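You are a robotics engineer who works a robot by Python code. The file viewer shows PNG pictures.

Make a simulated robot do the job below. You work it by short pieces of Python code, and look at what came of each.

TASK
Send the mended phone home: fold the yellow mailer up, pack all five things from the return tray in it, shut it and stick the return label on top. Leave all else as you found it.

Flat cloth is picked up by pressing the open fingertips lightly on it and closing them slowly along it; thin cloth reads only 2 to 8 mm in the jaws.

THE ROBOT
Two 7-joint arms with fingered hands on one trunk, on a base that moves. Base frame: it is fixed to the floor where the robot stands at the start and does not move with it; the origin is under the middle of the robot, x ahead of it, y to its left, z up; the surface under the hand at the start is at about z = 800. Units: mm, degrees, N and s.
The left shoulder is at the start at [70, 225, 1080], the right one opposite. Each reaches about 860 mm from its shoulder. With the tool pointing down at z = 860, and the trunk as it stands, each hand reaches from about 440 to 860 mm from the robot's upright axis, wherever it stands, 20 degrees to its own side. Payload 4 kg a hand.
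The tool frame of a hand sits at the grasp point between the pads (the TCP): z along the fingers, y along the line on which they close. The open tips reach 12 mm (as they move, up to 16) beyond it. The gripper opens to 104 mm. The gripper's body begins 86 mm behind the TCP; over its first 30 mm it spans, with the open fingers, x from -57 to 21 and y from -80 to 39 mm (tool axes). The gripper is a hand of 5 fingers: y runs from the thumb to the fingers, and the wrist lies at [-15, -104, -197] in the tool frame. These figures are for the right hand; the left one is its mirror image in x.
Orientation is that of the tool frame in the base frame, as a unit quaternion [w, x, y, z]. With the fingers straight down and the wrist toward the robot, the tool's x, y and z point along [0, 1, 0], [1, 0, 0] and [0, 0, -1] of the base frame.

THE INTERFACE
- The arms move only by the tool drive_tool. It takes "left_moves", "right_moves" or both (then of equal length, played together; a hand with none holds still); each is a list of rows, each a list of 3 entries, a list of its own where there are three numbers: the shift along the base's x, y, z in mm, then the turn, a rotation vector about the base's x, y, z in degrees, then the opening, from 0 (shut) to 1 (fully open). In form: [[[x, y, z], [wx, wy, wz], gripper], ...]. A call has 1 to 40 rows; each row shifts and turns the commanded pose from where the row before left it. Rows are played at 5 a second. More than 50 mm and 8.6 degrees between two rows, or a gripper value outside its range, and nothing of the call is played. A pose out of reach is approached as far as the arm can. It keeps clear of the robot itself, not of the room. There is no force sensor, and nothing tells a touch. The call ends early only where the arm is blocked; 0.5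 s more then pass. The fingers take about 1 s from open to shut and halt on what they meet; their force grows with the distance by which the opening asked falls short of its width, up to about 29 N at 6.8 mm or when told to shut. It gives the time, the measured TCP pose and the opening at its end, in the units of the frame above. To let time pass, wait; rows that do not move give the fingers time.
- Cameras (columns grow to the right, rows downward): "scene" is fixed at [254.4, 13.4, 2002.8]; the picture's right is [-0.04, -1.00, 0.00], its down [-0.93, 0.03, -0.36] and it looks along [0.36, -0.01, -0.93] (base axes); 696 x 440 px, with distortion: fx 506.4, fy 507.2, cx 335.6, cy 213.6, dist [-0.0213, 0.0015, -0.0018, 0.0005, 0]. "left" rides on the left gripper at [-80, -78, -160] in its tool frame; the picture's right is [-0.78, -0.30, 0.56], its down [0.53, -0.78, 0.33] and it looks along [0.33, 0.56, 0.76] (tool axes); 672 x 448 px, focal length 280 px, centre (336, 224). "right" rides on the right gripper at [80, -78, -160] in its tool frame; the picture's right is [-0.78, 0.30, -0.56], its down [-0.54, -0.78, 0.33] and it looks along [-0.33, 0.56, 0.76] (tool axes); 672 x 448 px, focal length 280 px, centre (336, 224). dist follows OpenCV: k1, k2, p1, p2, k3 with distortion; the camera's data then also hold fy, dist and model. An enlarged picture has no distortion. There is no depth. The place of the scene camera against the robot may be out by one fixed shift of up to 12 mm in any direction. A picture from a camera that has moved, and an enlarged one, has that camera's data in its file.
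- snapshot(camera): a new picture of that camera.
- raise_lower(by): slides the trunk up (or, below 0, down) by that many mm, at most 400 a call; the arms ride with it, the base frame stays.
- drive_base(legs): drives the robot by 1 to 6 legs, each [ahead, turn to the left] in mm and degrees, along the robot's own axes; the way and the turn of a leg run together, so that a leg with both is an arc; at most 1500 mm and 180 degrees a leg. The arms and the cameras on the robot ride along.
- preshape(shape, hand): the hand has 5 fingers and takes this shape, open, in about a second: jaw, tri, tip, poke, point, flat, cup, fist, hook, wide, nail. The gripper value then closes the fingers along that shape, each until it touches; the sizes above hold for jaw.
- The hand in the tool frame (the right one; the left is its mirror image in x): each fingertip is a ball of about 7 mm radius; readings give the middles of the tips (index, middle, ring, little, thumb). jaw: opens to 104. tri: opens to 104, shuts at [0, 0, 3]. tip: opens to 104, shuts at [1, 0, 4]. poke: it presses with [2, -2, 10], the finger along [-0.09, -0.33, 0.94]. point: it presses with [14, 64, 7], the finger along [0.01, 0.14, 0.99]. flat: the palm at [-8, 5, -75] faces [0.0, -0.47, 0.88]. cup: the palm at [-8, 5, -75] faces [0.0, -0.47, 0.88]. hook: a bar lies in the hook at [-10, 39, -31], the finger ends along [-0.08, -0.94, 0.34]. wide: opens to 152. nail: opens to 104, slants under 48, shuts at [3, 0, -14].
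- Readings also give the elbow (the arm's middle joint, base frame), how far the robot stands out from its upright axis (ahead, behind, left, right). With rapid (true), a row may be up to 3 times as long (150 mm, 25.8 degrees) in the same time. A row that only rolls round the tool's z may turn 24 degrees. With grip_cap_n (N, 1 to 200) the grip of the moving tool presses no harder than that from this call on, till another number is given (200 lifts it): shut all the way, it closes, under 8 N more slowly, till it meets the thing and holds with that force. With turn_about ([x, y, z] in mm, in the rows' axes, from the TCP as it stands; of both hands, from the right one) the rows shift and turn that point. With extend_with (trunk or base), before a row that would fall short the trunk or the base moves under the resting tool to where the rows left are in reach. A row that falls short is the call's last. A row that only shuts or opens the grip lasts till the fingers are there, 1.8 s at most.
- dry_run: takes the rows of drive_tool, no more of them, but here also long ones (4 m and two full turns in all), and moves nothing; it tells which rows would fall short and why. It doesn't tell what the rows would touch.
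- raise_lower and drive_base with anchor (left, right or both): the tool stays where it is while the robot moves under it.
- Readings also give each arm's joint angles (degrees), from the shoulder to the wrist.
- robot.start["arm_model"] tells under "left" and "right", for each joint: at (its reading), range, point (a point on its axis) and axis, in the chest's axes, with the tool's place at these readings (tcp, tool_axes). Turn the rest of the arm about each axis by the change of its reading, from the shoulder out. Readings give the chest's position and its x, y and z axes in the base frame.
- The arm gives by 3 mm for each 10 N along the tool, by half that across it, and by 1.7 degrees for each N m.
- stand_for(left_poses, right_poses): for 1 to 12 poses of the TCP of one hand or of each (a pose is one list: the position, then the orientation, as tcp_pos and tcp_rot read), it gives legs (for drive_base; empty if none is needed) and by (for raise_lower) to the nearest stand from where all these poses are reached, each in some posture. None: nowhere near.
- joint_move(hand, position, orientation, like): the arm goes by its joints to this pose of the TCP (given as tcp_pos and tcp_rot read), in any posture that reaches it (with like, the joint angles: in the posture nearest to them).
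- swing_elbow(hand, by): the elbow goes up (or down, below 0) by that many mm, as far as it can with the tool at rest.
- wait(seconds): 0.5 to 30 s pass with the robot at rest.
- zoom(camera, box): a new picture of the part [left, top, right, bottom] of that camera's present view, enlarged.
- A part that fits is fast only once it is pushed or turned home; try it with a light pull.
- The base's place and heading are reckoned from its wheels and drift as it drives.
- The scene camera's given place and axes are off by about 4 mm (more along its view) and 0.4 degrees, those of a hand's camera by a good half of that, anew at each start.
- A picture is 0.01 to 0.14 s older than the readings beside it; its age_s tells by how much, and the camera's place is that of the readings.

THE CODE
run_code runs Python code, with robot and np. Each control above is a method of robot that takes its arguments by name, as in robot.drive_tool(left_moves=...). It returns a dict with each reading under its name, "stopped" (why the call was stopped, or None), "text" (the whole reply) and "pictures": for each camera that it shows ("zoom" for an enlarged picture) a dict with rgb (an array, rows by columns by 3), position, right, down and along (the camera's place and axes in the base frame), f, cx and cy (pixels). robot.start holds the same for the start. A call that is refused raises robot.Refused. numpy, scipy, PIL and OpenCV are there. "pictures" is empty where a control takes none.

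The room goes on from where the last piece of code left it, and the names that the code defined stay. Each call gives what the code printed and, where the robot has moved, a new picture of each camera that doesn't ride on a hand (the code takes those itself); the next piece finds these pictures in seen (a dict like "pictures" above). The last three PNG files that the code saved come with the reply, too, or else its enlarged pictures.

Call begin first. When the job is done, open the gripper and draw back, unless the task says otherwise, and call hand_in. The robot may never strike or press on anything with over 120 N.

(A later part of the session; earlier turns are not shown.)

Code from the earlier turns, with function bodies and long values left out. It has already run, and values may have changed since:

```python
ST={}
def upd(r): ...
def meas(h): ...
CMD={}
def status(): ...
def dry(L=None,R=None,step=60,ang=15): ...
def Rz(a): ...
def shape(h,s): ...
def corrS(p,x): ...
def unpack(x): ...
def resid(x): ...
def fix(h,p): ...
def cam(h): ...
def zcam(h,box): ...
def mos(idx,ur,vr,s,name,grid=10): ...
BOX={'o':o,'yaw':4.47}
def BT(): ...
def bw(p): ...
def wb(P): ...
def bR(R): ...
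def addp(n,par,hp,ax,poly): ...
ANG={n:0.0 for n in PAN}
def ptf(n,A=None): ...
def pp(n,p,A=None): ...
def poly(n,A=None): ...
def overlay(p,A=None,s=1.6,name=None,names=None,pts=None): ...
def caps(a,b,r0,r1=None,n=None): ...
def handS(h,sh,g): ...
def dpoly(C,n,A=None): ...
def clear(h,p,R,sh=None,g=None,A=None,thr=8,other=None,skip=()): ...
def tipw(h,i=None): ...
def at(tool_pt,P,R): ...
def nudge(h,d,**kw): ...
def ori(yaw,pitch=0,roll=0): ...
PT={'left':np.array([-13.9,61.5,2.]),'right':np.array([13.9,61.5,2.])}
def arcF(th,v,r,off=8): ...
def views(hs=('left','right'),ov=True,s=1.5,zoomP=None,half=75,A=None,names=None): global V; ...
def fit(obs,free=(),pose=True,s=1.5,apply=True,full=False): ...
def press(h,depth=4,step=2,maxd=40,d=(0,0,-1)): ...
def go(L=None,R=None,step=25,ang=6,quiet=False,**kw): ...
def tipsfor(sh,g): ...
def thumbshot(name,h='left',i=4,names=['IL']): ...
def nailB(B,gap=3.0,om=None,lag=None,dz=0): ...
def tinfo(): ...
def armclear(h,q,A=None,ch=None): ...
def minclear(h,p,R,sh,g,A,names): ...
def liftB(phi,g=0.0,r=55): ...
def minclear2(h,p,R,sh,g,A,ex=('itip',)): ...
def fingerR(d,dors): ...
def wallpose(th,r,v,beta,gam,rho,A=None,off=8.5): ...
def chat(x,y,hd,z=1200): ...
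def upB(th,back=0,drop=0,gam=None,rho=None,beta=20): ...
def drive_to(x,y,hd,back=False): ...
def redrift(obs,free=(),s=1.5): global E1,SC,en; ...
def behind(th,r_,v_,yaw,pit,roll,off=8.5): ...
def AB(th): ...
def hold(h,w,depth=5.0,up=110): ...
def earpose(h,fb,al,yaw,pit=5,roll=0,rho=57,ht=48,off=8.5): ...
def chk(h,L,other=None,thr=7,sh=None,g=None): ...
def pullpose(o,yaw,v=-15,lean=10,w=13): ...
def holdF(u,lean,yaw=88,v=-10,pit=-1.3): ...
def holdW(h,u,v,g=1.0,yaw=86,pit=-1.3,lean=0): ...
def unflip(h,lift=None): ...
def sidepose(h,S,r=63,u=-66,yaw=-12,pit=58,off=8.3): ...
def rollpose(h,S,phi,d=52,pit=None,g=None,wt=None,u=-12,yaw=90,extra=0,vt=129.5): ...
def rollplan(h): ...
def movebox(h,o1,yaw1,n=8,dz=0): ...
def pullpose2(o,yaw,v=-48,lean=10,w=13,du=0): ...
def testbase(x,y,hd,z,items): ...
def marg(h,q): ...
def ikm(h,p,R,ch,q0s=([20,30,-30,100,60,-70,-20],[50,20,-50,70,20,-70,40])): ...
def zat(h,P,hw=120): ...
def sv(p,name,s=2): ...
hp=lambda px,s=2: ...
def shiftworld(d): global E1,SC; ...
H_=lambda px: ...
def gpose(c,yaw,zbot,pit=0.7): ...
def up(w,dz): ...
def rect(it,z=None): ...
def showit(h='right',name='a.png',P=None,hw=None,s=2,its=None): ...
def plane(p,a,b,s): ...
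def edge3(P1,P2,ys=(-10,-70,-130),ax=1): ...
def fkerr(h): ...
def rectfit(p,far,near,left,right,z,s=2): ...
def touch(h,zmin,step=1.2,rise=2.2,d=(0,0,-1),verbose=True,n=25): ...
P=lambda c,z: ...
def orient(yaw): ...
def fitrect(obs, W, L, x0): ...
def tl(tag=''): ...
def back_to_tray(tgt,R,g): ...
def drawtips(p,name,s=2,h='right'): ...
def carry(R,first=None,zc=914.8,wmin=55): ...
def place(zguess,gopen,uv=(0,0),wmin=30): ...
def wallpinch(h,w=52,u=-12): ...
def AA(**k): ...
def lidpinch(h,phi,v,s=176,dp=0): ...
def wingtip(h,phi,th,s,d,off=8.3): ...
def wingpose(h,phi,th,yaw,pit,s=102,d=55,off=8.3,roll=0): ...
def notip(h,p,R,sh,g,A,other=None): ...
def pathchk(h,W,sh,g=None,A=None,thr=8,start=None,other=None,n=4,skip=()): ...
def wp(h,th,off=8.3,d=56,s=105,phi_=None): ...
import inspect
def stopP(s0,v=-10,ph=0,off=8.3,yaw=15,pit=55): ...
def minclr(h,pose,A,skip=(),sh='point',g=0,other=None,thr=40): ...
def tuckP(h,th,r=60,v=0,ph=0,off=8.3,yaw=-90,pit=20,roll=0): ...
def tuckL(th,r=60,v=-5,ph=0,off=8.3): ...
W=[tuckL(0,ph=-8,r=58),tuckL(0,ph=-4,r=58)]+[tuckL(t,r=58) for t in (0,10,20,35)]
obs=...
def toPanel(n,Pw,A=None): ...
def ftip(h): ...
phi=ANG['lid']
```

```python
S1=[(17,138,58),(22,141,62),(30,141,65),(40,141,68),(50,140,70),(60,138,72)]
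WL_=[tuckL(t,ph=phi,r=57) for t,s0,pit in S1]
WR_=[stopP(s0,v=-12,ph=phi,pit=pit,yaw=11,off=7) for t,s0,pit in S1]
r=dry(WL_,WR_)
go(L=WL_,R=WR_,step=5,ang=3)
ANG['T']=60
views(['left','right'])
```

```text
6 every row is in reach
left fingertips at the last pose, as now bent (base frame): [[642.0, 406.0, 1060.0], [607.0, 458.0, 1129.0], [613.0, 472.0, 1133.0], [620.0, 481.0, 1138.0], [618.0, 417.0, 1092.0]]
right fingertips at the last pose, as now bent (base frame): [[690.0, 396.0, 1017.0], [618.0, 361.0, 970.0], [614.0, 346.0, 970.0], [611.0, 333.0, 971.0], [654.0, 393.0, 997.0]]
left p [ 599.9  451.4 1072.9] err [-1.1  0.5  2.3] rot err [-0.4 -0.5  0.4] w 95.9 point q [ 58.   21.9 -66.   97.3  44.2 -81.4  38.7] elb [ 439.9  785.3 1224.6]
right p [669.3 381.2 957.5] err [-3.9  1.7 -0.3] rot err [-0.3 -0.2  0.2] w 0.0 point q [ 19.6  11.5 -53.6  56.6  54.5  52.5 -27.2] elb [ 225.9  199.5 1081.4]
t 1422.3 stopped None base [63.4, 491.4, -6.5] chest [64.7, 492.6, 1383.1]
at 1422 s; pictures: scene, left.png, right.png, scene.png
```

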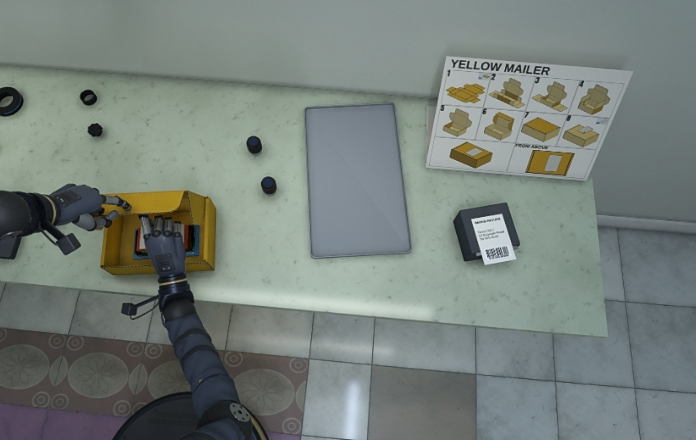

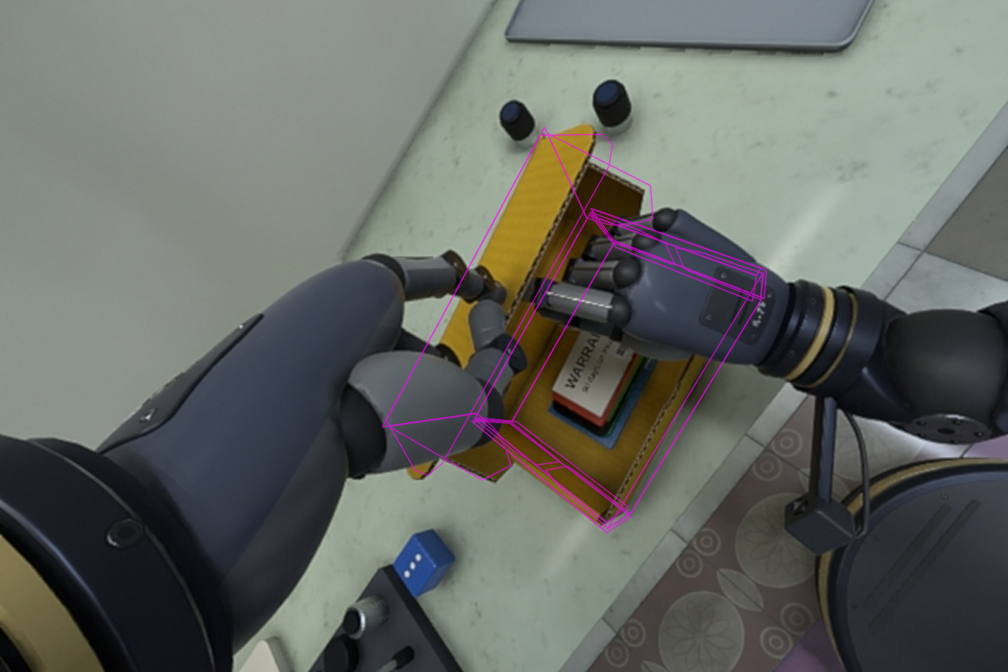

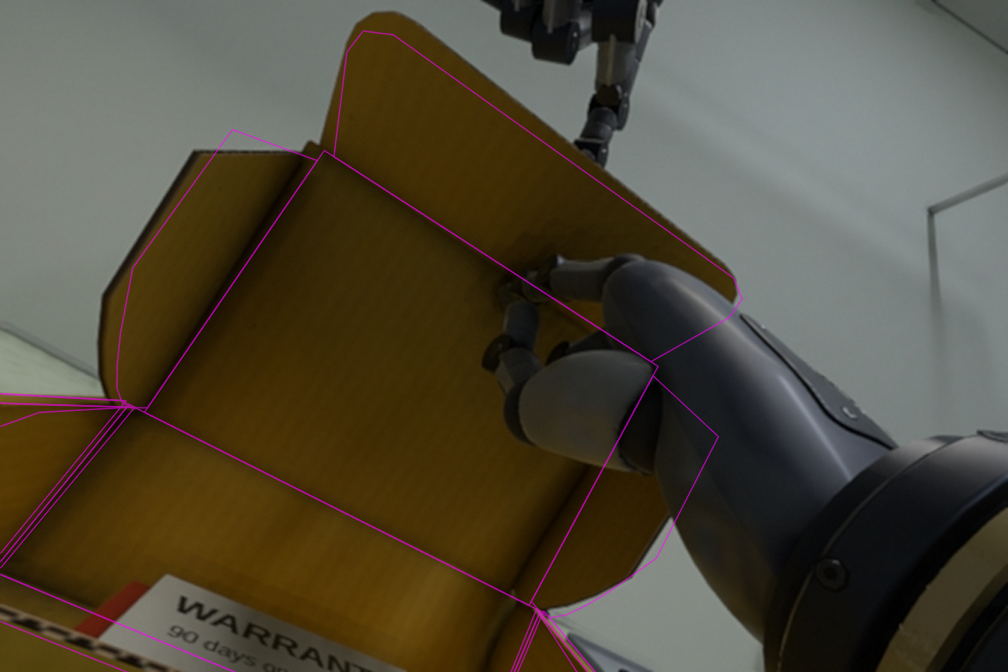

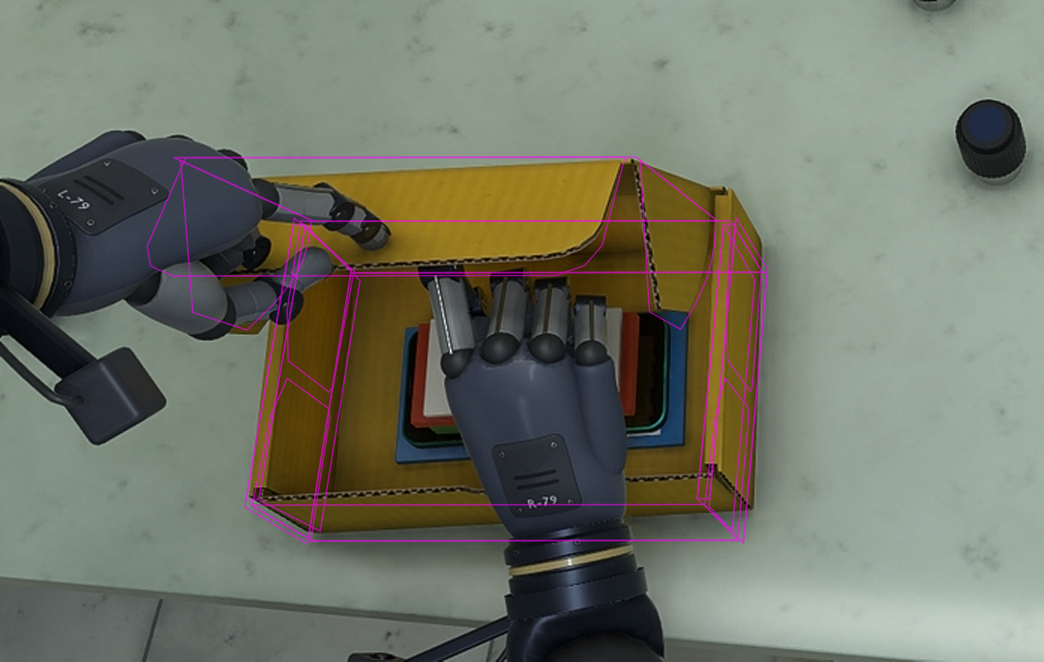

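```python
obs=[(V['scene'],'F',(-158.5,117.5),(255,498)),(V['scene'],'F',(-158.5,-117.5),(712,474)),(V['scene'],'WR',(283,-180),(659,310)),(V['scene'],'lid',(312.5,-110),(633,160)),
(V['scene'],'SR',(-81,-120.3),(754,507)),(V['scene'],'SR',(81,-120.3),(762,238)),(V['scene'],'SL',(-81,120.3),(315,535)),(V['scene'],'B',(158,-117.5),(722,189)),
(V['scene'],'T',((386,-87),(386,87)),(540,258)),(V['scene'],'T',((386,-87),(386,87)),(380,264)),
(V['right'],'lid',(312.5,110),(310,143)),(V['right'],'WL',(283,180),(195,152)),(V['right'],'WL',(226,180),(104,296)),(V['right'],'T',((386,-87),(386,87)),(500,86)),(V['right'],'T',((386,-87),(386,87)),(700,241)),
(V['left'],'F',(-158.5,117.5),(604,526)),(V['left'],'WL',(283,180),(494,481)),(V['left'],'WR',(283,-180),(643,190))]
fit(obs,free=('lid','T','WL','WR'))
print('stop on lid',toPanel('lid',ftip('right'))-[158,0,0],'pusher on T',toPanel('T',ftip('left'))-[312.5,0,0])
phi=ANG['lid']
for th in [55,65,75,85,95,103]:
    A=AA(T=th); b=tuckL(th,ph=phi,r=58)
    best=None
    for s0 in range(146,40,-4):
        for pit in [55,60,65,70,75,80]:
            a=stopP(s0,ph=phi,pit=pit,yaw=8,v=-5)
            c=minclr('right',a,A,skip=('lid:itip','lid:idist'),thr=12)
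            if c[0]>=8: best=(s0,pit,c);break
        if best: break
    print(th,best,minclr('left',b,A,skip=('T:itip','T:idist'),other=(a[0],a[1],'point',0)))
```

```text
box [658.3 411.2 802.8] 0.14 shift [12.   0.6  3.1] {'lid': np.float64(17.6), 'T': np.float64(41.6), 'WL': np.float64(90.6), 'WR': np.float64(88.2)} res [2.6, 2.3, 1.2, 0.5, 2.2, 1.6, 0.8, 0.7, 0.5, 0.5, 1.8, 4.2, 2.2, 0.3, 0.5, 4.4, 2.6, 2.0]
stop on lid [142.7 -13.1   7.1] pusher on T [57.4 -4.8 -5.2]
55 (138, 60, (10.0, 'T:idist 10')) (8.0, 'OTHER:itip 8')
65 (138, 70, (10.0, 'T:idist 10')) (7.0, 'OTHER:itip 7')
75 (138, 80, (10.0, 'T:idist 10')) (6.0, 'OTHER:itip 6')
85 (130, 80, (9.0, 'F:wrist 9')) (5.0, 'OTHER:itip 5')
95 (118, 75, (9.0, 'T:iprox 9')) (3.0, 'OTHER:itip 3')
103 (102, 70, (8.0, 'T:mcurl 8')) (6.0, 'OTHER:itip 6')
at 1422 s; pictures: none, as the robot has not moved
```

```python
S1=[(45,140,72,-10),(52,139,74,-7),(60,138,75,-4),(70,134,76,-3),(80,127,76,-3)]
WL_=[tuckL(t,ph=phi,r=57,off=5.5) for t,s0,pit,v in S1]
WR_=[stopP(s0,v=v,ph=phi,pit=pit,yaw=8,off=7) for t,s0,pit,v in S1]
for (t,s0,pit,v),a in zip(S1,WR_): print(t,minclr('right',a,AA(T=t),skip=('lid:itip','lid:idist')))
r=dry(WL_,WR_)
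go(L=WL_,R=WR_,step=5,ang=3)
ANG['T']=80
views(['left','right'])
```

```text
45 (8.0, 'T:itip 8')
52 (9.0, 'T:itip 9')
60 (10.0, 'T:itip 10')
70 (14.0, 'T:idist 14')
80 (14.0, 'T:idist 14')
5 every row is in reach
left fingertips at the last pose, as now bent (base frame): [[632.0, 406.0, 1027.0], [593.0, 456.0, 1096.0], [598.0, 470.0, 1100.0], [605.0, 480.0, 1105.0], [607.0, 416.0, 1059.0]]
right fingertips at the last pose, as now bent (base frame): [[691.0, 407.0, 1003.0], [622.0, 373.0, 950.0], [619.0, 358.0, 949.0], [615.0, 345.0, 950.0], [656.0, 406.0, 979.0]]
left p [ 585.1  450.9 1040.7] err [-2.3  1.9  3. ] rot err [-0.3 -0.4  0.2] w 95.9 point q [ 54.1  21.7 -67.9  98.2  39.  -80.2  43.3] elb [ 426.5  786.3 1205.2]
right p [676.3 393.4 943.9] err [-1.6  1.3  2.6] rot err [ 0.1 -0.5  0.1] w 95.9 point q [ 23.7   4.9 -56.3  40.6  50.3  63.  -19.6] elb [ 252.   236.4 1083.1]
t 1424.8 stopped None base [63.4, 491.4, -6.4] chest [63.4, 493.8, 1383.6]
at 1425 s; pictures: scene, left.png, right.png, scene.png
```

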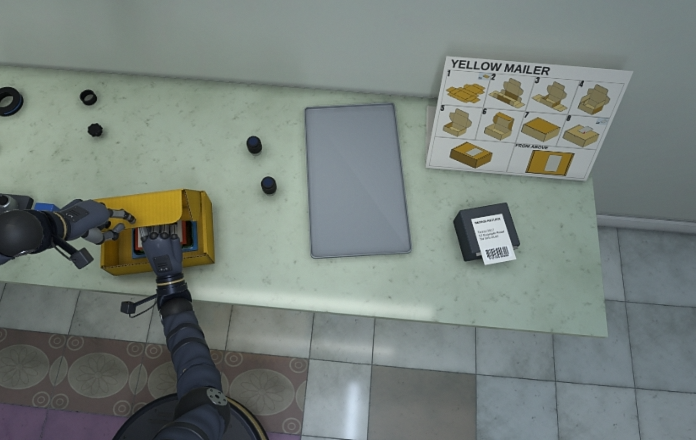

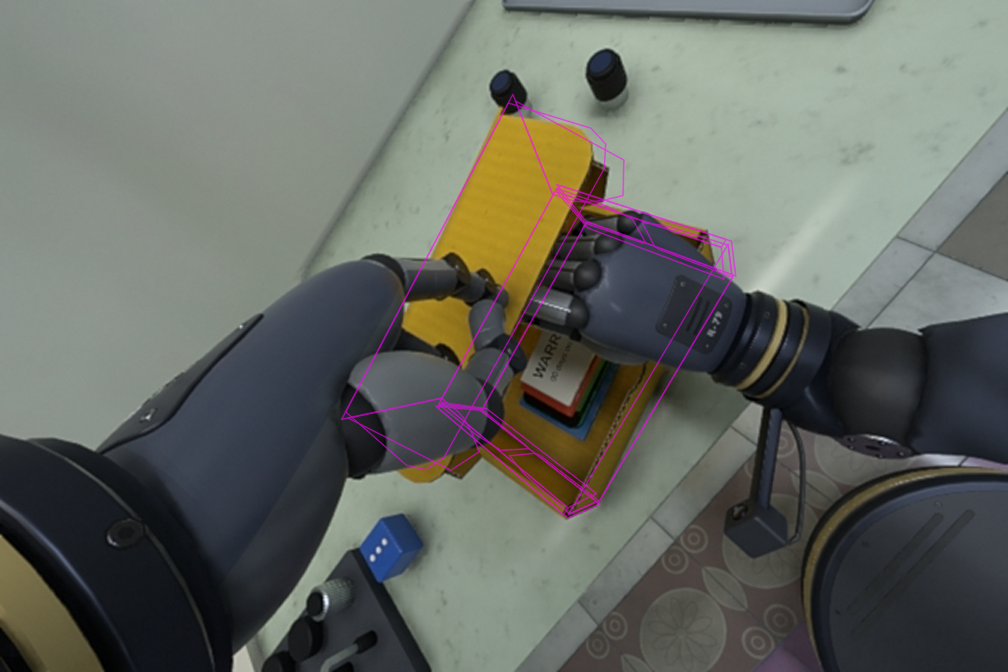

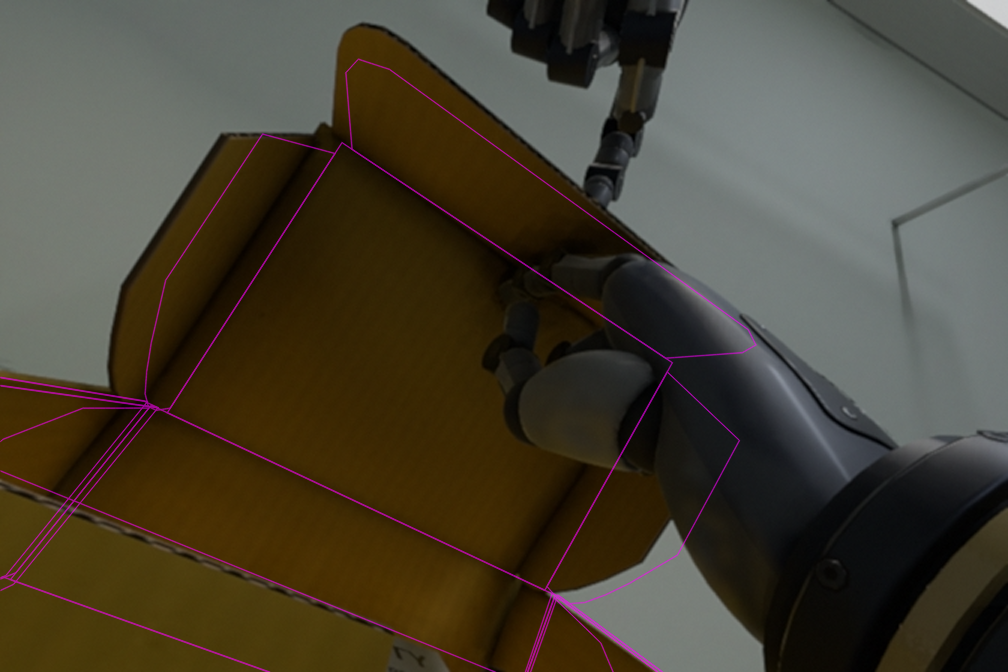

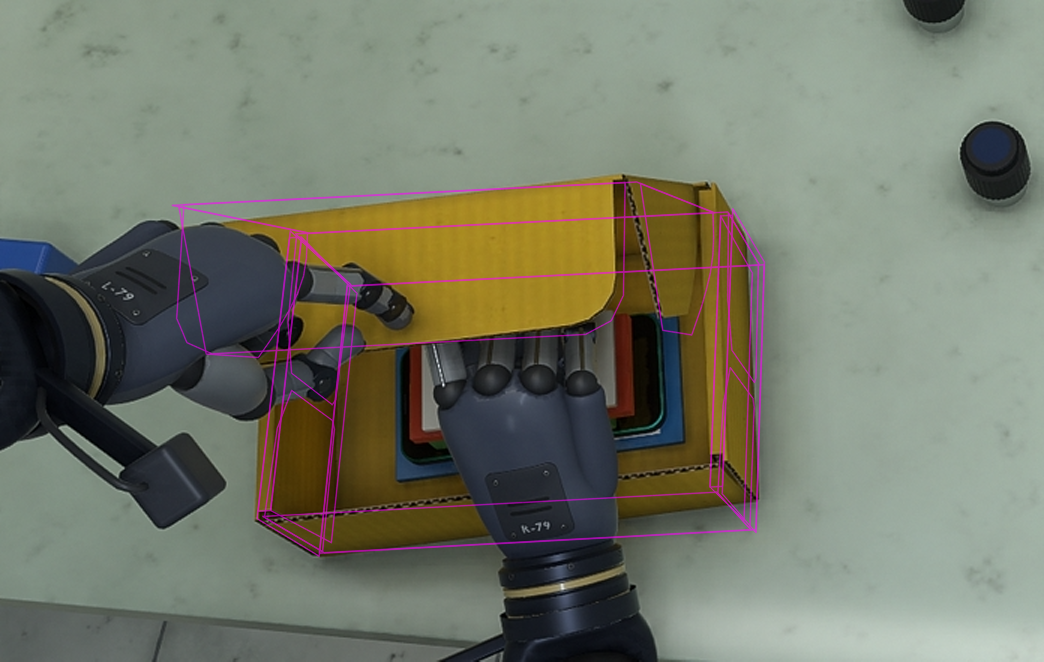

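```python
obs=[(V['scene'],'F',(-158.5,117.5),(262,517)),(V['scene'],'F',(-158.5,-117.5),(722,463)),(V['scene'],'WR',(283,-180),(662,317)),(V['scene'],'lid',(312.5,-110),(622,177)),
(V['scene'],'SR',(-81,-120.3),(758,498)),(V['scene'],'SL',(-81,120.3),(320,555)),(V['scene'],'B',(158,-117.5),(708,184)),
(V['scene'],'T',((386,-87),(386,87)),(560,326)),(V['scene'],'T',((386,-87),(386,87)),(390,348)),
(V['right'],'lid',(312.5,110),(322,124)),(V['right'],'WL',(283,180),(222,135)),(V['right'],'WL',(226,180),(122,287)),(V['right'],'T',((386,-87),(386,87)),(480,108)),(V['right'],'T',((386,-87),(386,87)),(640,238)),
(V['left'],'F',(-158.5,-117.5),(706,234)),(V['left'],'WL',(283,180),(459,476)),(V['left'],'WR',(283,-180),(608,169))]
fit(obs,free=('lid','T','WL','WR'))
print('stop on lid',toPanel('lid',ftip('right'))-[158,0,0],'pusher on T',toPanel('T',ftip('left'))-[312.5,0,0])
phi=ANG['lid']
for th in [75,85,95,103]:
    A=AA(T=th); b=tuckL(th,ph=phi,r=58)
    best=None
    for s0 in range(146,40,-4):
        for pit in [55,60,65,70,75,80]:
            a=stopP(s0,ph=phi,pit=pit,yaw=5,v=0)
            c=minclr('right',a,A,skip=('lid:itip','lid:idist'),thr=12)
            if c[0]>=8: best=(s0,pit,c);break
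        if best: break
    print(th,best,minclr('left',b,A,skip=('T:itip','T:idist'),other=(a[0],a[1],'point',0)))
views(['left','right'])
```

```text
box [667.2 416.5 802.8] 4.36 shift [9.  5.3 4.2] {'lid': np.float64(22.1), 'T': np.float64(69.2), 'WL': np.float64(89.3), 'WR': np.float64(88.5)} res [1.6, 3.0, 0.7, 1.4, 1.5, 0.3, 0.3, 0.4, 0.3, 0.9, 2.4, 1.4, 0.3, 0.3, 1.7, 3.4, 1.6]
stop on lid [134.1  -8.8   6.7] pusher on T [57.1 -5.7 -7. ]
75 (134, 80, (10.0, 'T:iprox 10')) (5.0, 'OTHER:itip 5')
85 (126, 75, (8.0, 'T:idist 8')) (-1.0, 'OTHER:itip -1')
95 (118, 80, (9.0, 'F:wrist 9')) (2.0, 'OTHER:itip 2')
103 (102, 75, (9.0, 'T:mcurl 9')) (5.0, 'OTHER:itip 5')
at 1425 s; pictures: left.png, right.png, scene.png
```

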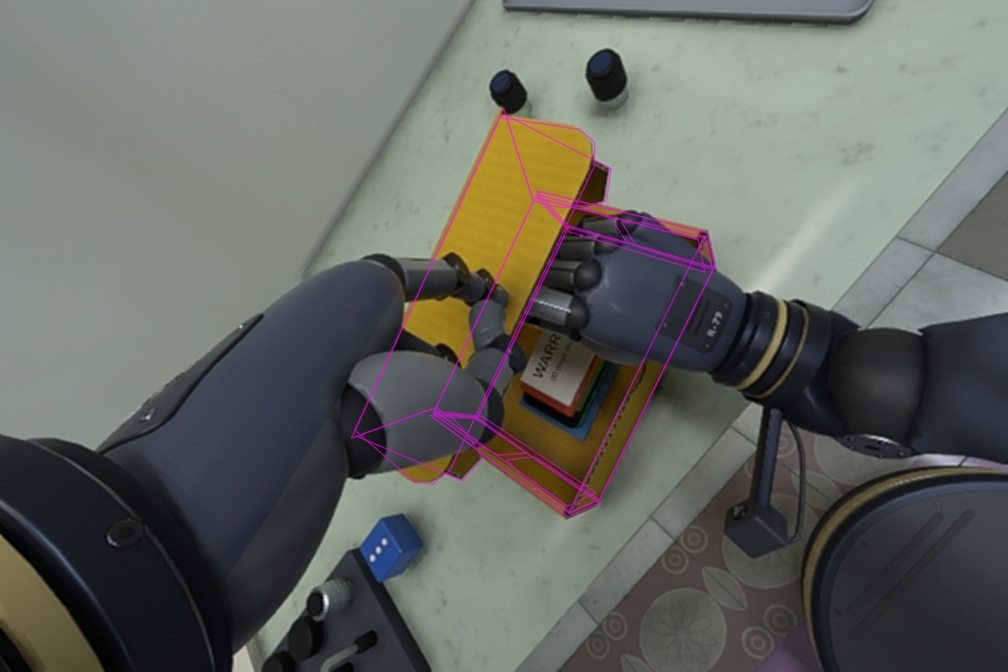

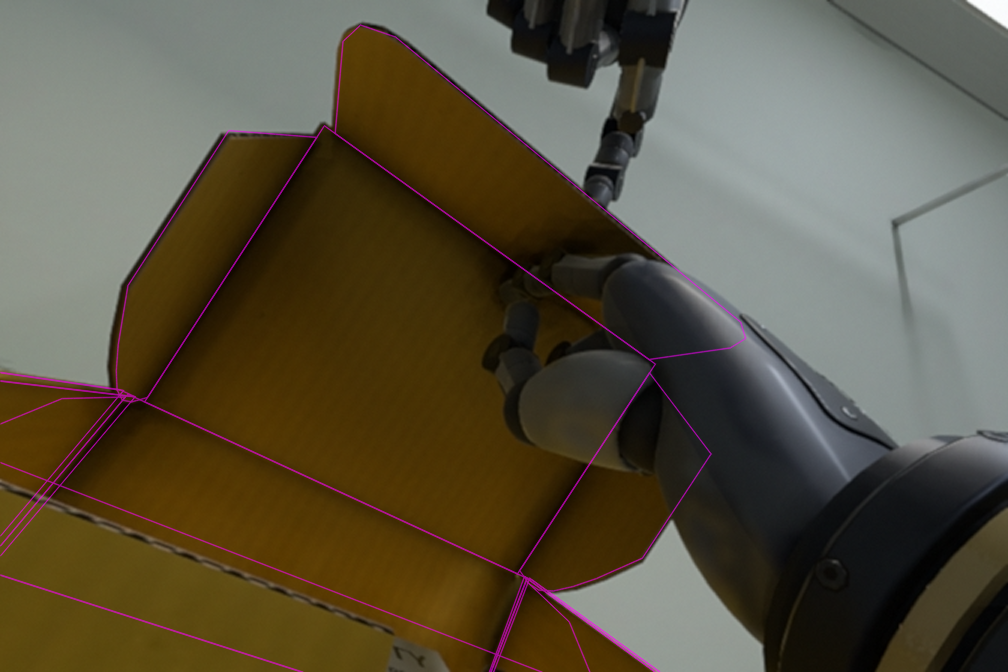

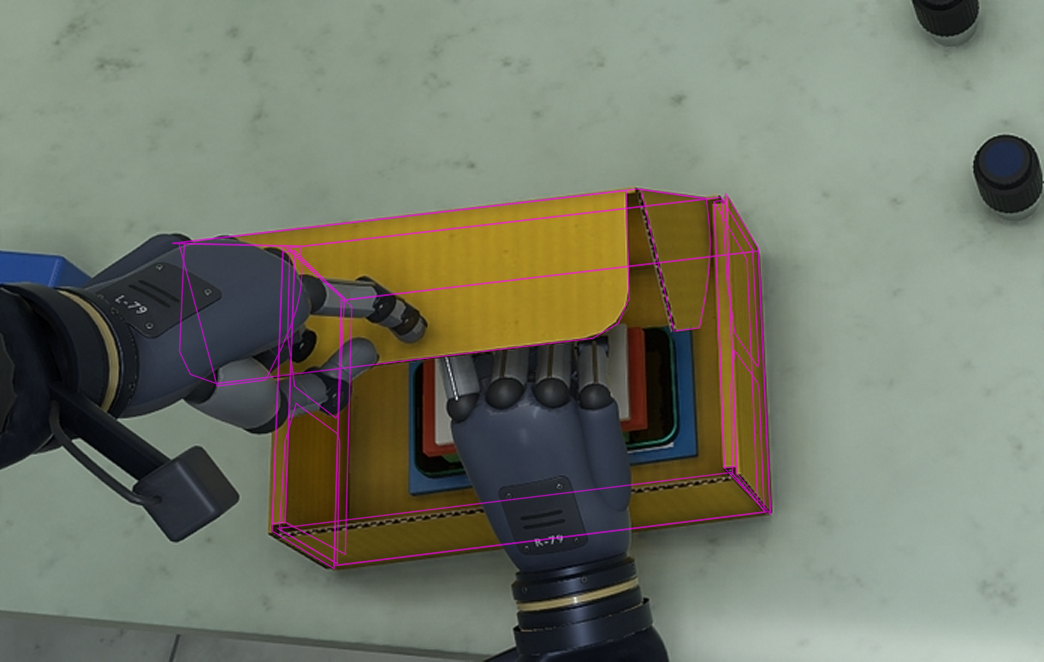

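```python
S1=[(72,132,77,-5,57),(78,125,77,0,56),(85,117,76,4,55),(92,108,75,5,54),(100,97,73,5,53)]
WL_=[tuckL(t,ph=phi,r=rr,off=6,v=-6) for t,s0,pit,v,rr in S1]
WR_=[stopP(s0,v=v,ph=phi,pit=pit,yaw=4,off=7) for t,s0,pit,v,rr in S1]
for (t,s0,pit,v,rr),a in zip(S1,WR_): print(t,minclr('right',a,AA(T=t),skip=('lid:itip','lid:idist')))
r=dry(WL_,WR_)
if 'every row is in reach' in r['text']:
    go(L=WL_,R=WR_,step=5,ang=3)
    ANG['T']=100
views(['left','right'])
```

```text
72 (12.0, 'T:idist 12')
78 (15.0, 'T:idist 15')
85 (16.0, 'T:mcurl 16')
92 (14.0, 'F:wrist 14')
100 (10.0, 'F:tmeta 10')
5 every row is in reach
left fingertips at the last pose, as now bent (base frame): [[637.0, 409.0, 1002.0], [596.0, 456.0, 1071.0], [601.0, 470.0, 1075.0], [607.0, 481.0, 1080.0], [613.0, 417.0, 1034.0]]
right fingertips at the last pose, as now bent (base frame): [[700.0, 424.0, 973.0], [630.0, 389.0, 922.0], [627.0, 373.0, 922.0], [624.0, 361.0, 923.0], [666.0, 421.0, 950.0]]
left p [ 587.3  447.5 1014.1] err [-4.2 -0.3  1.6] rot err [-0.4 -0.3 -0.1] w 95.9 point q [ 51.7  20.5 -68.7  95.4  35.3 -78.7  46.6] elb [ 419.1  780.6 1196.6]
right p [685.  407.3 911.7] err [-0.4 -0.3  1.2] rot err [-0.1 -0.1 -0.1] w 95.9 point q [ 29.   -3.4 -61.1  21.1  52.5  67.4 -13.2] elb [ 278.3  282.8 1106.3]
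t 1428.1 stopped None base [63.4, 491.4, -6.5] chest [63.6, 492.6, 1384.8]
at 1428 s; pictures: scene, left.png, right.png, scene.png
```

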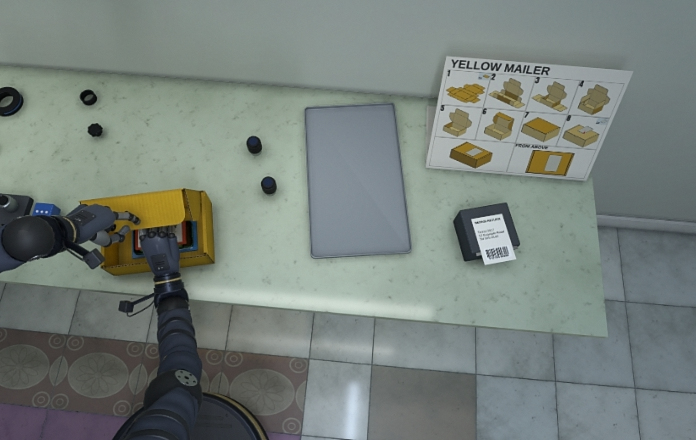

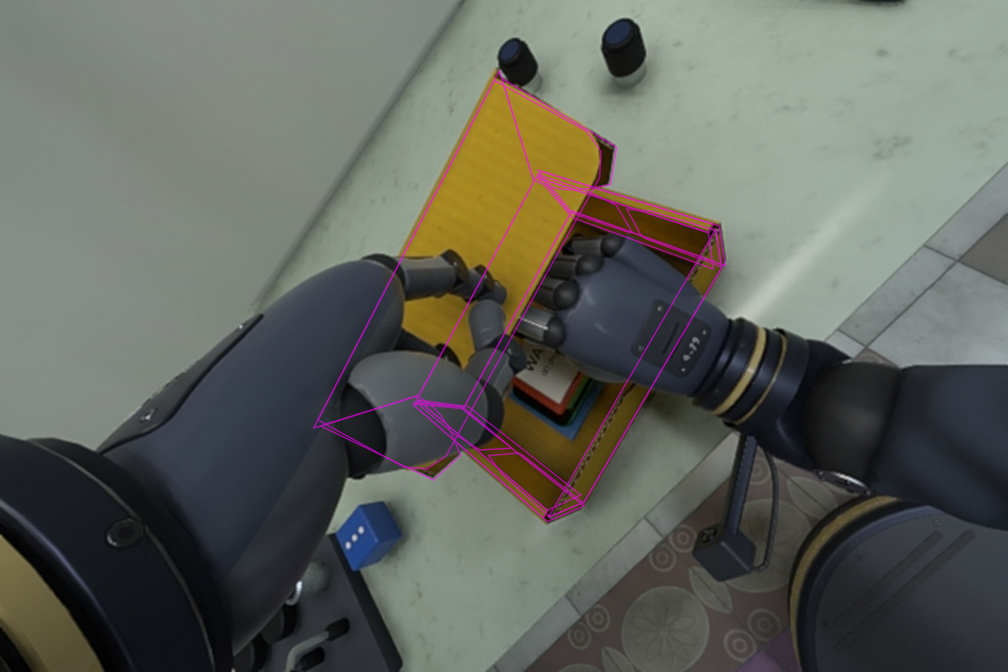

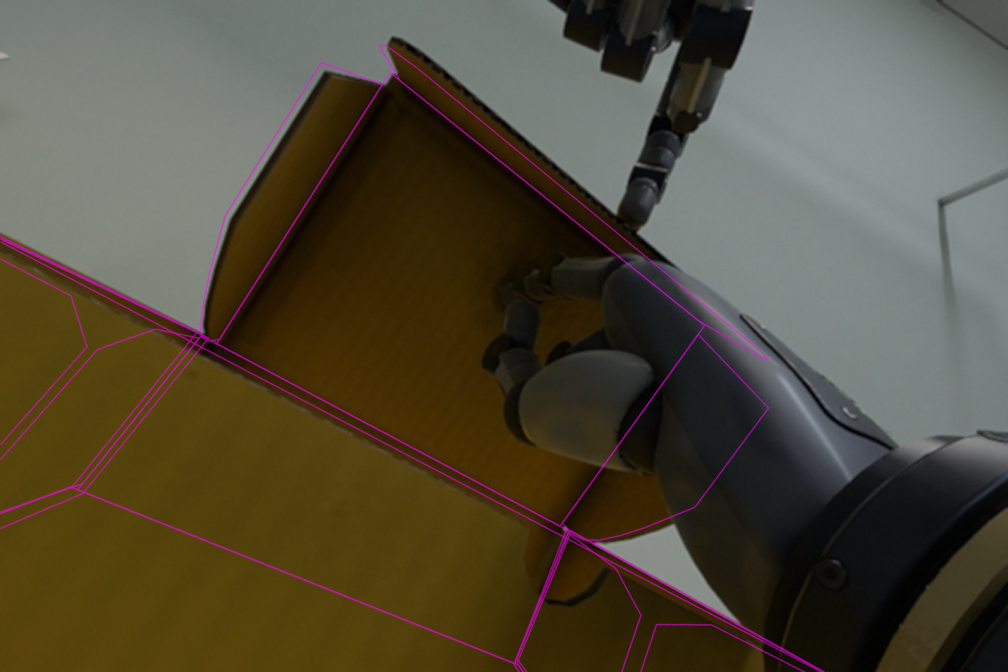

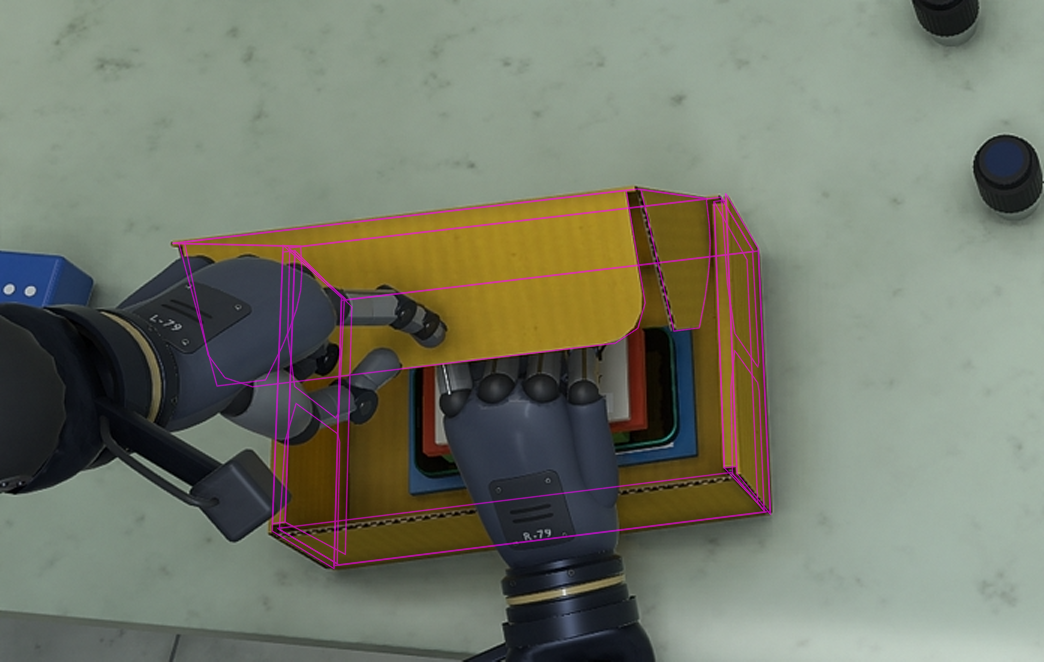

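```python
ANG['T']=97
from scipy.spatial.transform import Rotation as Rot
def uvw():
    Rb=Rz(BOX['yaw']); return Rb[:,0],Rb[:,1],Rb[:,2]
def RV(a): return Rot.from_rotvec(np.radians(a)*uvw()[1]).as_matrix()
def backP(gap=0,v=-6,w=50,tilt=15):
    R=RV(tilt)@ori(87.7,0)
    Pt=bw([87.5+gap,v+59,w]); return at(np.array([6,59,3.]),Pt,R)
bp=backP()
print(np.round([wb(bp[0]+bp[1]@np.array(t)) for t in ([6,59,3],[0,-60,2],[-11,59,4],[-15,-104,-197])],1))
print(clear('right',bp[0],bp[1],'jaw',1,None,thr=15))
eu,ev,ew=uvw()
p,R=CMD['right']
W1=[(p-eu*60+ew*2,R),(p-eu*130+ew*5,R),(p-eu*150-ev*60+ew*30,ori(15,55)),(np.array([540,170,1000.]),ori(40,30))]
oth=(CMD['left'][0],CMD['left'][1],'point',0)
print(pathchk('right',W1,'point',0,None,thr=9,other=oth,skip=()))
W2=[(np.array([720,190,1020.]),ori(70,5)),(bp[0]+eu*60-ev*110+ew*120,bp[1]),(bp[0]+eu*40+ew*60,bp[1]),backP(gap=15),backP(gap=2)]
print(pathchk('right',W2,'jaw',1,None,thr=12,other=oth,start=W1[-1]))
r=dry(None,W1+W2)
```

```text
[[  87.5   53.    50. ]
 [  88.9  -66.1   50.7]
 [ 103.6   52.3   44.6]
 [ 153.2 -110.7  239.4]]
['B:idist 1', 'B:iprox 8', 'B:itip 0', 'B:thumb 2', 'B:tmeta 13', 'B:ttip 1', 'lid:cam 10', 'lid:idist 5', 'lid:iprox 8', 'lid:thumb 4', 'lid:tmeta 11', 'T:cam 10']
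0 0.25 [670. 406. 911.] ['OTHER:idist 6', 'OTHER:iprox 5']
0 0.5 [655. 405. 911.] ['OTHER:idist 4', 'OTHER:iprox 3']
0 0.75 [641. 404. 912.] ['T:idist 8', 'T:iprox 8', 'OTHER:idist 5', 'OTHER:iprox 9']
0 1.0 [626. 403. 912.] ['T:idist 9', 'OTHER:idist 6', 'OTHER:itip 7']
1 0.25 [608. 402. 913.] ['OTHER:itip 9']
[(0, np.float64(0.25), ['OTHER:idist 6', 'OTHER:iprox 5']), (0, np.float64(0.5), ['OTHER:idist 4', 'OTHER:iprox 3']), (0, np.float64(0.75), ['T:idist 8', 'T:iprox 8', 'OTHER:idist 5', 'OTHER:iprox 9']), (0, np.float64(1.0), ['T:idist 9', 'OTHER:idist 6', 'OTHER:itip 7']), (1, np.float64(0.25), ['OTHER:itip 9'])]
4 0.25 [771. 418. 855.] ['B:itip 12']
4 0.5 [768. 418. 855.] ['B:idist 10', 'B:itip 9', 'B:thumb 10', 'B:ttip 10', 'lid:thumb 12']
4 0.75 [764. 418. 855.] ['B:idist 6', 'B:itip 5', 'B:thumb 7', 'B:ttip 6', 'lid:idist 10', 'lid:thumb 9']
4 1.0 [761. 417. 855.] ['B:idist 3', 'B:iprox 10', 'B:itip 2', 'B:thumb 4', 'B:ttip 3', 'lid:cam 11', 'lid:idist 7', 'lid:iprox 10', 'lid:thumb 6', 'T:cam 11']
[(4, np.float64(0.25), ['B:itip 12']), (4, np.float64(0.5), ['B:idist 10', 'B:itip 9', 'B:thumb 10', 'B:ttip 10', 'lid:thumb 12']), (4, np.float64(0.75), ['B:idist 6', 'B:itip 5', 'B:thumb 7', 'B:ttip 6', 'lid:idist 10', 'lid:thumb 9']), (4, np.float64(1.0), ['B:idist 3', 'B:iprox 10', 'B:itip 2', 'B:thumb 4', 'B:ttip 3', 'lid:cam 11', 'lid:idist 7', 'lid:iprox 10', 'lid:thumb 6', 'T:cam 11'])]
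22 right hand would fall short: row 13, 14, 15, 16, 17, 18, 19, 20, 21, 22 (row 13: the arm is stretched; short by 4.0 mm and 1.0 degrees; no clear posture reaches the last pose from here; it does with the base 200.0 mm ahead and 0.0 to the left and the trunk moved by -150.0; with extend_with the robot looks for a place from which the rows are in reach)
right fingertips at the last pose, as now bent (base frame): [[745.0, 479.0, 859.0], [785.0, 411.0, 909.0], [801.0, 410.0, 910.0], [814.0, 410.0, 911.0], [750.0, 448.0, 886.0]]
at 1428 s; pictures: scene
```

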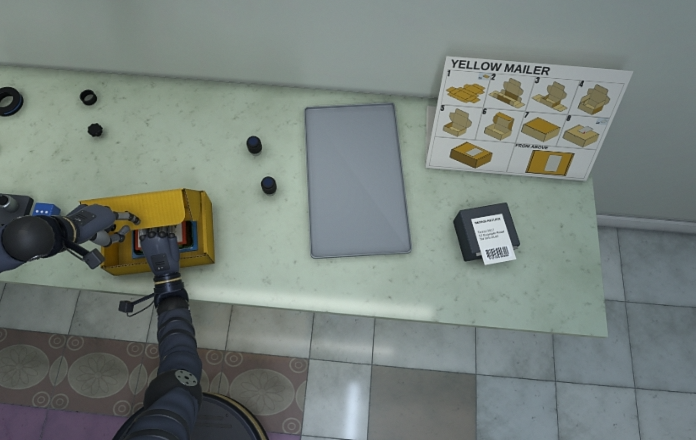

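```python
def Q(R):
    q=Rot.from_matrix(R).as_quat(); return [q[3],q[0],q[1],q[2]]
def PQ(P): return [float(x) for x in list(P[0])+Q(P[1])]
def closeL(ph,th,r=53,v=-6,off=6.5,yaw=-35):
    fa=ph+th; pit=float(np.clip(-10+(fa-118)*0.8,-10,32))
    return tuckP('left',th,r,v,ph,off,yaw=yaw,pit=pit)
KL=[closeL(*a) for a in [(5,60),(20,100),(40,107),(62,107),(68,104)]]
for a,k in zip([(5,60),(20,100),(40,107),(62,107),(68,104)],KL): print(a,np.round(k[0]),minclr('left',k,AA(lid=a[0],T=a[1]),skip=('T:itip','T:idist')),np.round(k[0]+k[1]@np.array([15,-104,-197])))
r=robot.stand_for(left_poses=[PQ(k) for k in KL],right_poses=[PQ(backP(2)),PQ((bp[0]+eu*30+ew*60,bp[1]))])
print(r['text'])
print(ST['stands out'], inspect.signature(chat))
```

```text
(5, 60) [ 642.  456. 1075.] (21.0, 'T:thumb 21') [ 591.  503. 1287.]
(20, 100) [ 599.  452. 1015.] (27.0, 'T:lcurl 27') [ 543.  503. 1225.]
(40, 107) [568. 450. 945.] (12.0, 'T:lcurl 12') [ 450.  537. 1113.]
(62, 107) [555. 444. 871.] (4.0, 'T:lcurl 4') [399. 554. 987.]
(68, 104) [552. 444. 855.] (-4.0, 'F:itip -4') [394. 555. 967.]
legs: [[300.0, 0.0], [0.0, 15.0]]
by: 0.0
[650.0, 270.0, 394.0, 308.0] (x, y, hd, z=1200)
at 1428 s; pictures: scene
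```

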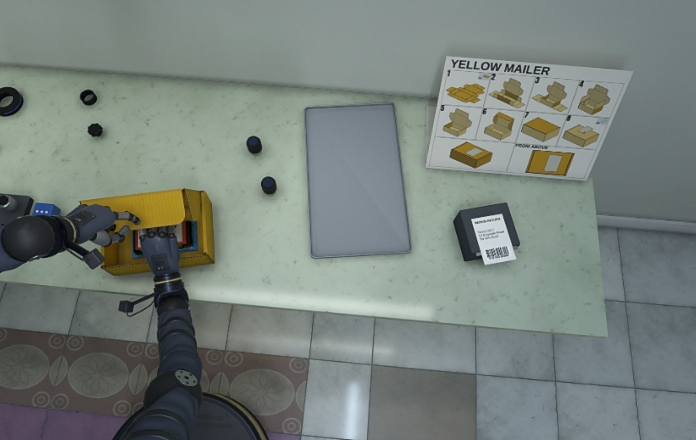

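```python
p,R=CMD['right']
W1=[(p-eu*60,R),(p-eu*130+ew*3,R),(p-eu*150-ev*60+ew*30,ori(15,55)),(np.array([520,140,1020.]),ori(40,25))]
print(pathchk('right',W1,'point',0,None,thr=7))
go(R=W1[:2],step=12)
go(R=W1[2:])
shape('right','jaw')
views(['left','right'])
```

```text
[]
left p [ 587.3  448.4 1012.9] err [-4.2  0.6  0.4] rot err [-0.2 -0.1 -0.2] w 95.9 point q [ 51.7  20.5 -68.7  95.3  35.4 -78.7  46.5] elb [ 419.1  780.6 1196.6]
right p [553.7 397.9 915.9] err [-2.1  0.2  2.4] rot err [-0.1  0.2 -0.2] w 0.0 point q [  9.9  15.7 -63.3  62.4  58.3  65.6 -32.7] elb [ 166.5  183.6 1064.9]
t 1431.0 stopped None base [63.4, 491.4, -6.5] chest [63.3, 492.5, 1384.4]
left p [ 588.9  448.6 1013. ] err [-2.6  0.8  0.5] rot err [ 0.  -0.2 -0. ] w 0.0 point q [ 51.7  20.5 -68.7  95.3  35.3 -78.8  46.6] elb [ 419.1  780.6 1196.6]
right p [ 519.8  139.6 1020.5] err [-0.2 -0.4  0.5] rot err [-0.  -0.  -0.5] w 0.0 point q [  74.2   75.4 -113.8   97.5    9.    22.    57. ] elb [ 167.8  -58.5 1348.7]
t 1434.7 stopped None base [63.4, 491.4, -6.5] chest [63.5, 492.8, 1384.5]
at 1436 s; pictures: scene, left.png, right.png, scene.png
```

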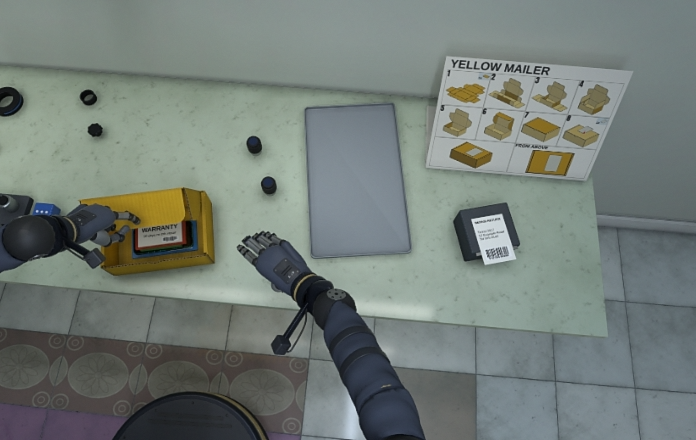

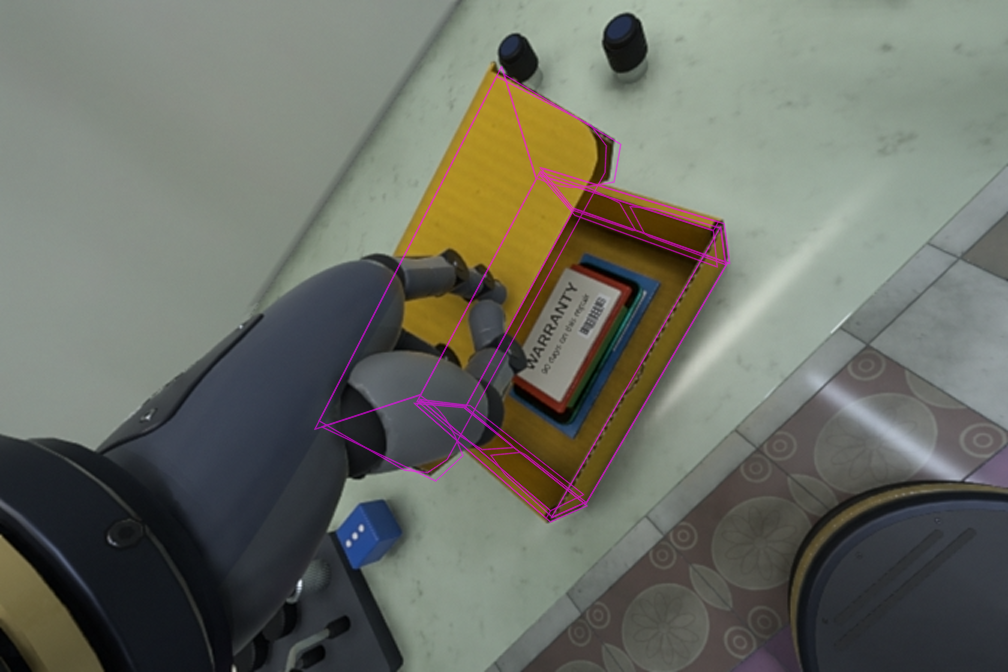

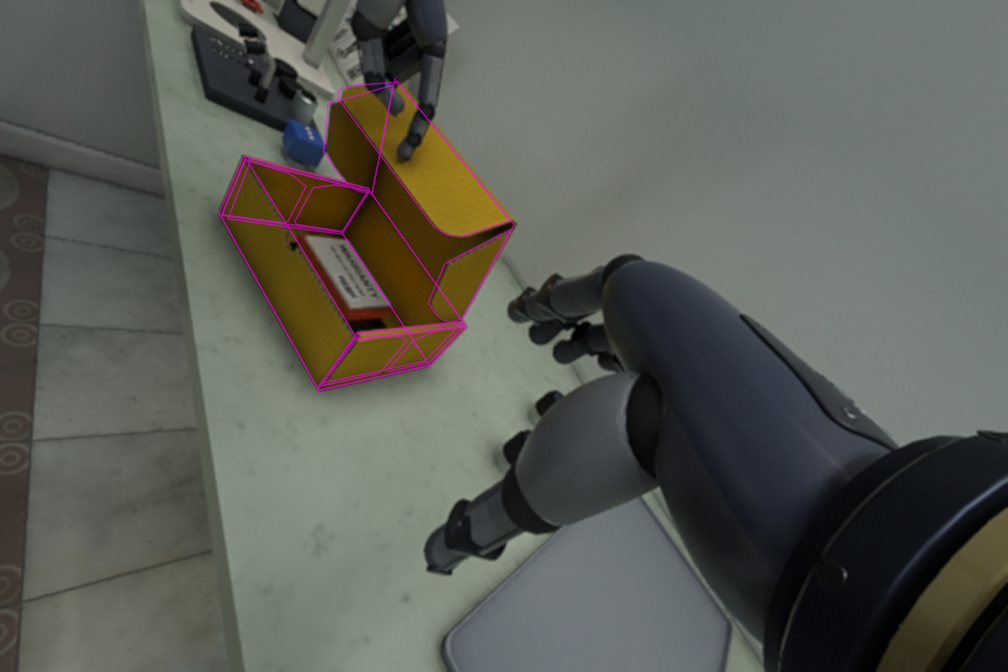

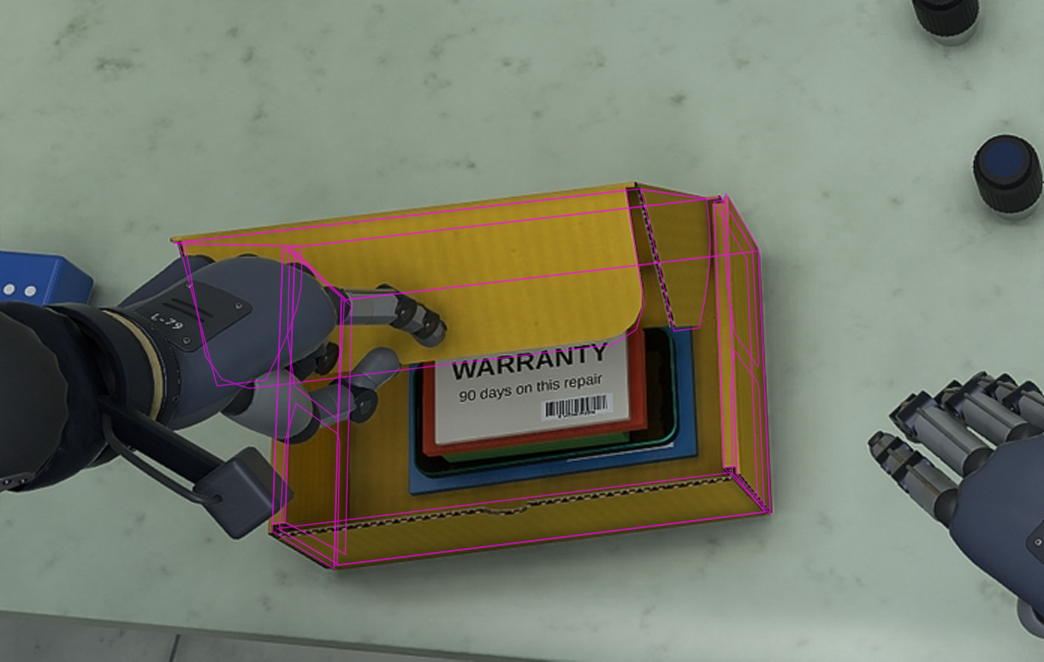

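```python
tgt=(np.array([650,120,1060.]),ori(60,5))
r=robot.joint_move(hand='right',position=[float(x) for x in tgt[0]],orientation=[float(x) for x in Q(tgt[1])],like=[30,50,-35,80,115,-70,-80]); upd(r)
CMD['right']=tgt
status()
pL0=meas('left')[0].copy()
r=robot.raise_lower(by=-130,anchor='both'); upd(r); print(r['stopped']); status()
views(['left'])
```

```text
left p [ 587.9  447.9 1012.4] err [-3.6  0.1 -0.1] rot err [-0.2 -0.1 -0.1] w 0.0 point q [ 52.5  20.7 -69.6  95.3  35.9 -78.4  47.2] elb [ 419.9  779.5 1198.3]
right p [ 650.   120.5 1059. ] err [ 0.   0.5 -1. ] rot err [-0.2  0.  -0. ] w 97.2 jaw q [ 52.6  40.4 -38.9  57.9  92.7 -77.9 -69.9] elb [ 304.1   36.  1237.2]
t 1438.8 stopped None base [63.4, 491.4, -6.5] chest [64.7, 492.7, 1383.4]
None
left p [ 588.3  448.9 1014.3] err [-3.2  1.1  1.8] rot err [ 0.  -0.2 -0.1] w 95.9 point q [ 63.3  20.  -62.6 102.1  46.4 -93.2  47.8] elb [ 453.5  772.7 1120.5]
right p [ 649.3  120.4 1060.6] err [-0.7  0.4  0.6] rot err [-0.2  0.  -0. ] w 97.2 jaw q [ 63.1  43.1 -37.3  64.   93.3 -88.2 -58.7] elb [ 314.2   20.2 1157.5]
t 1441.3 stopped None base [63.4, 491.4, -6.5] chest [64.0, 492.8, 1256.3]
at 1442 s; pictures: scene, left.png, scene.png
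```

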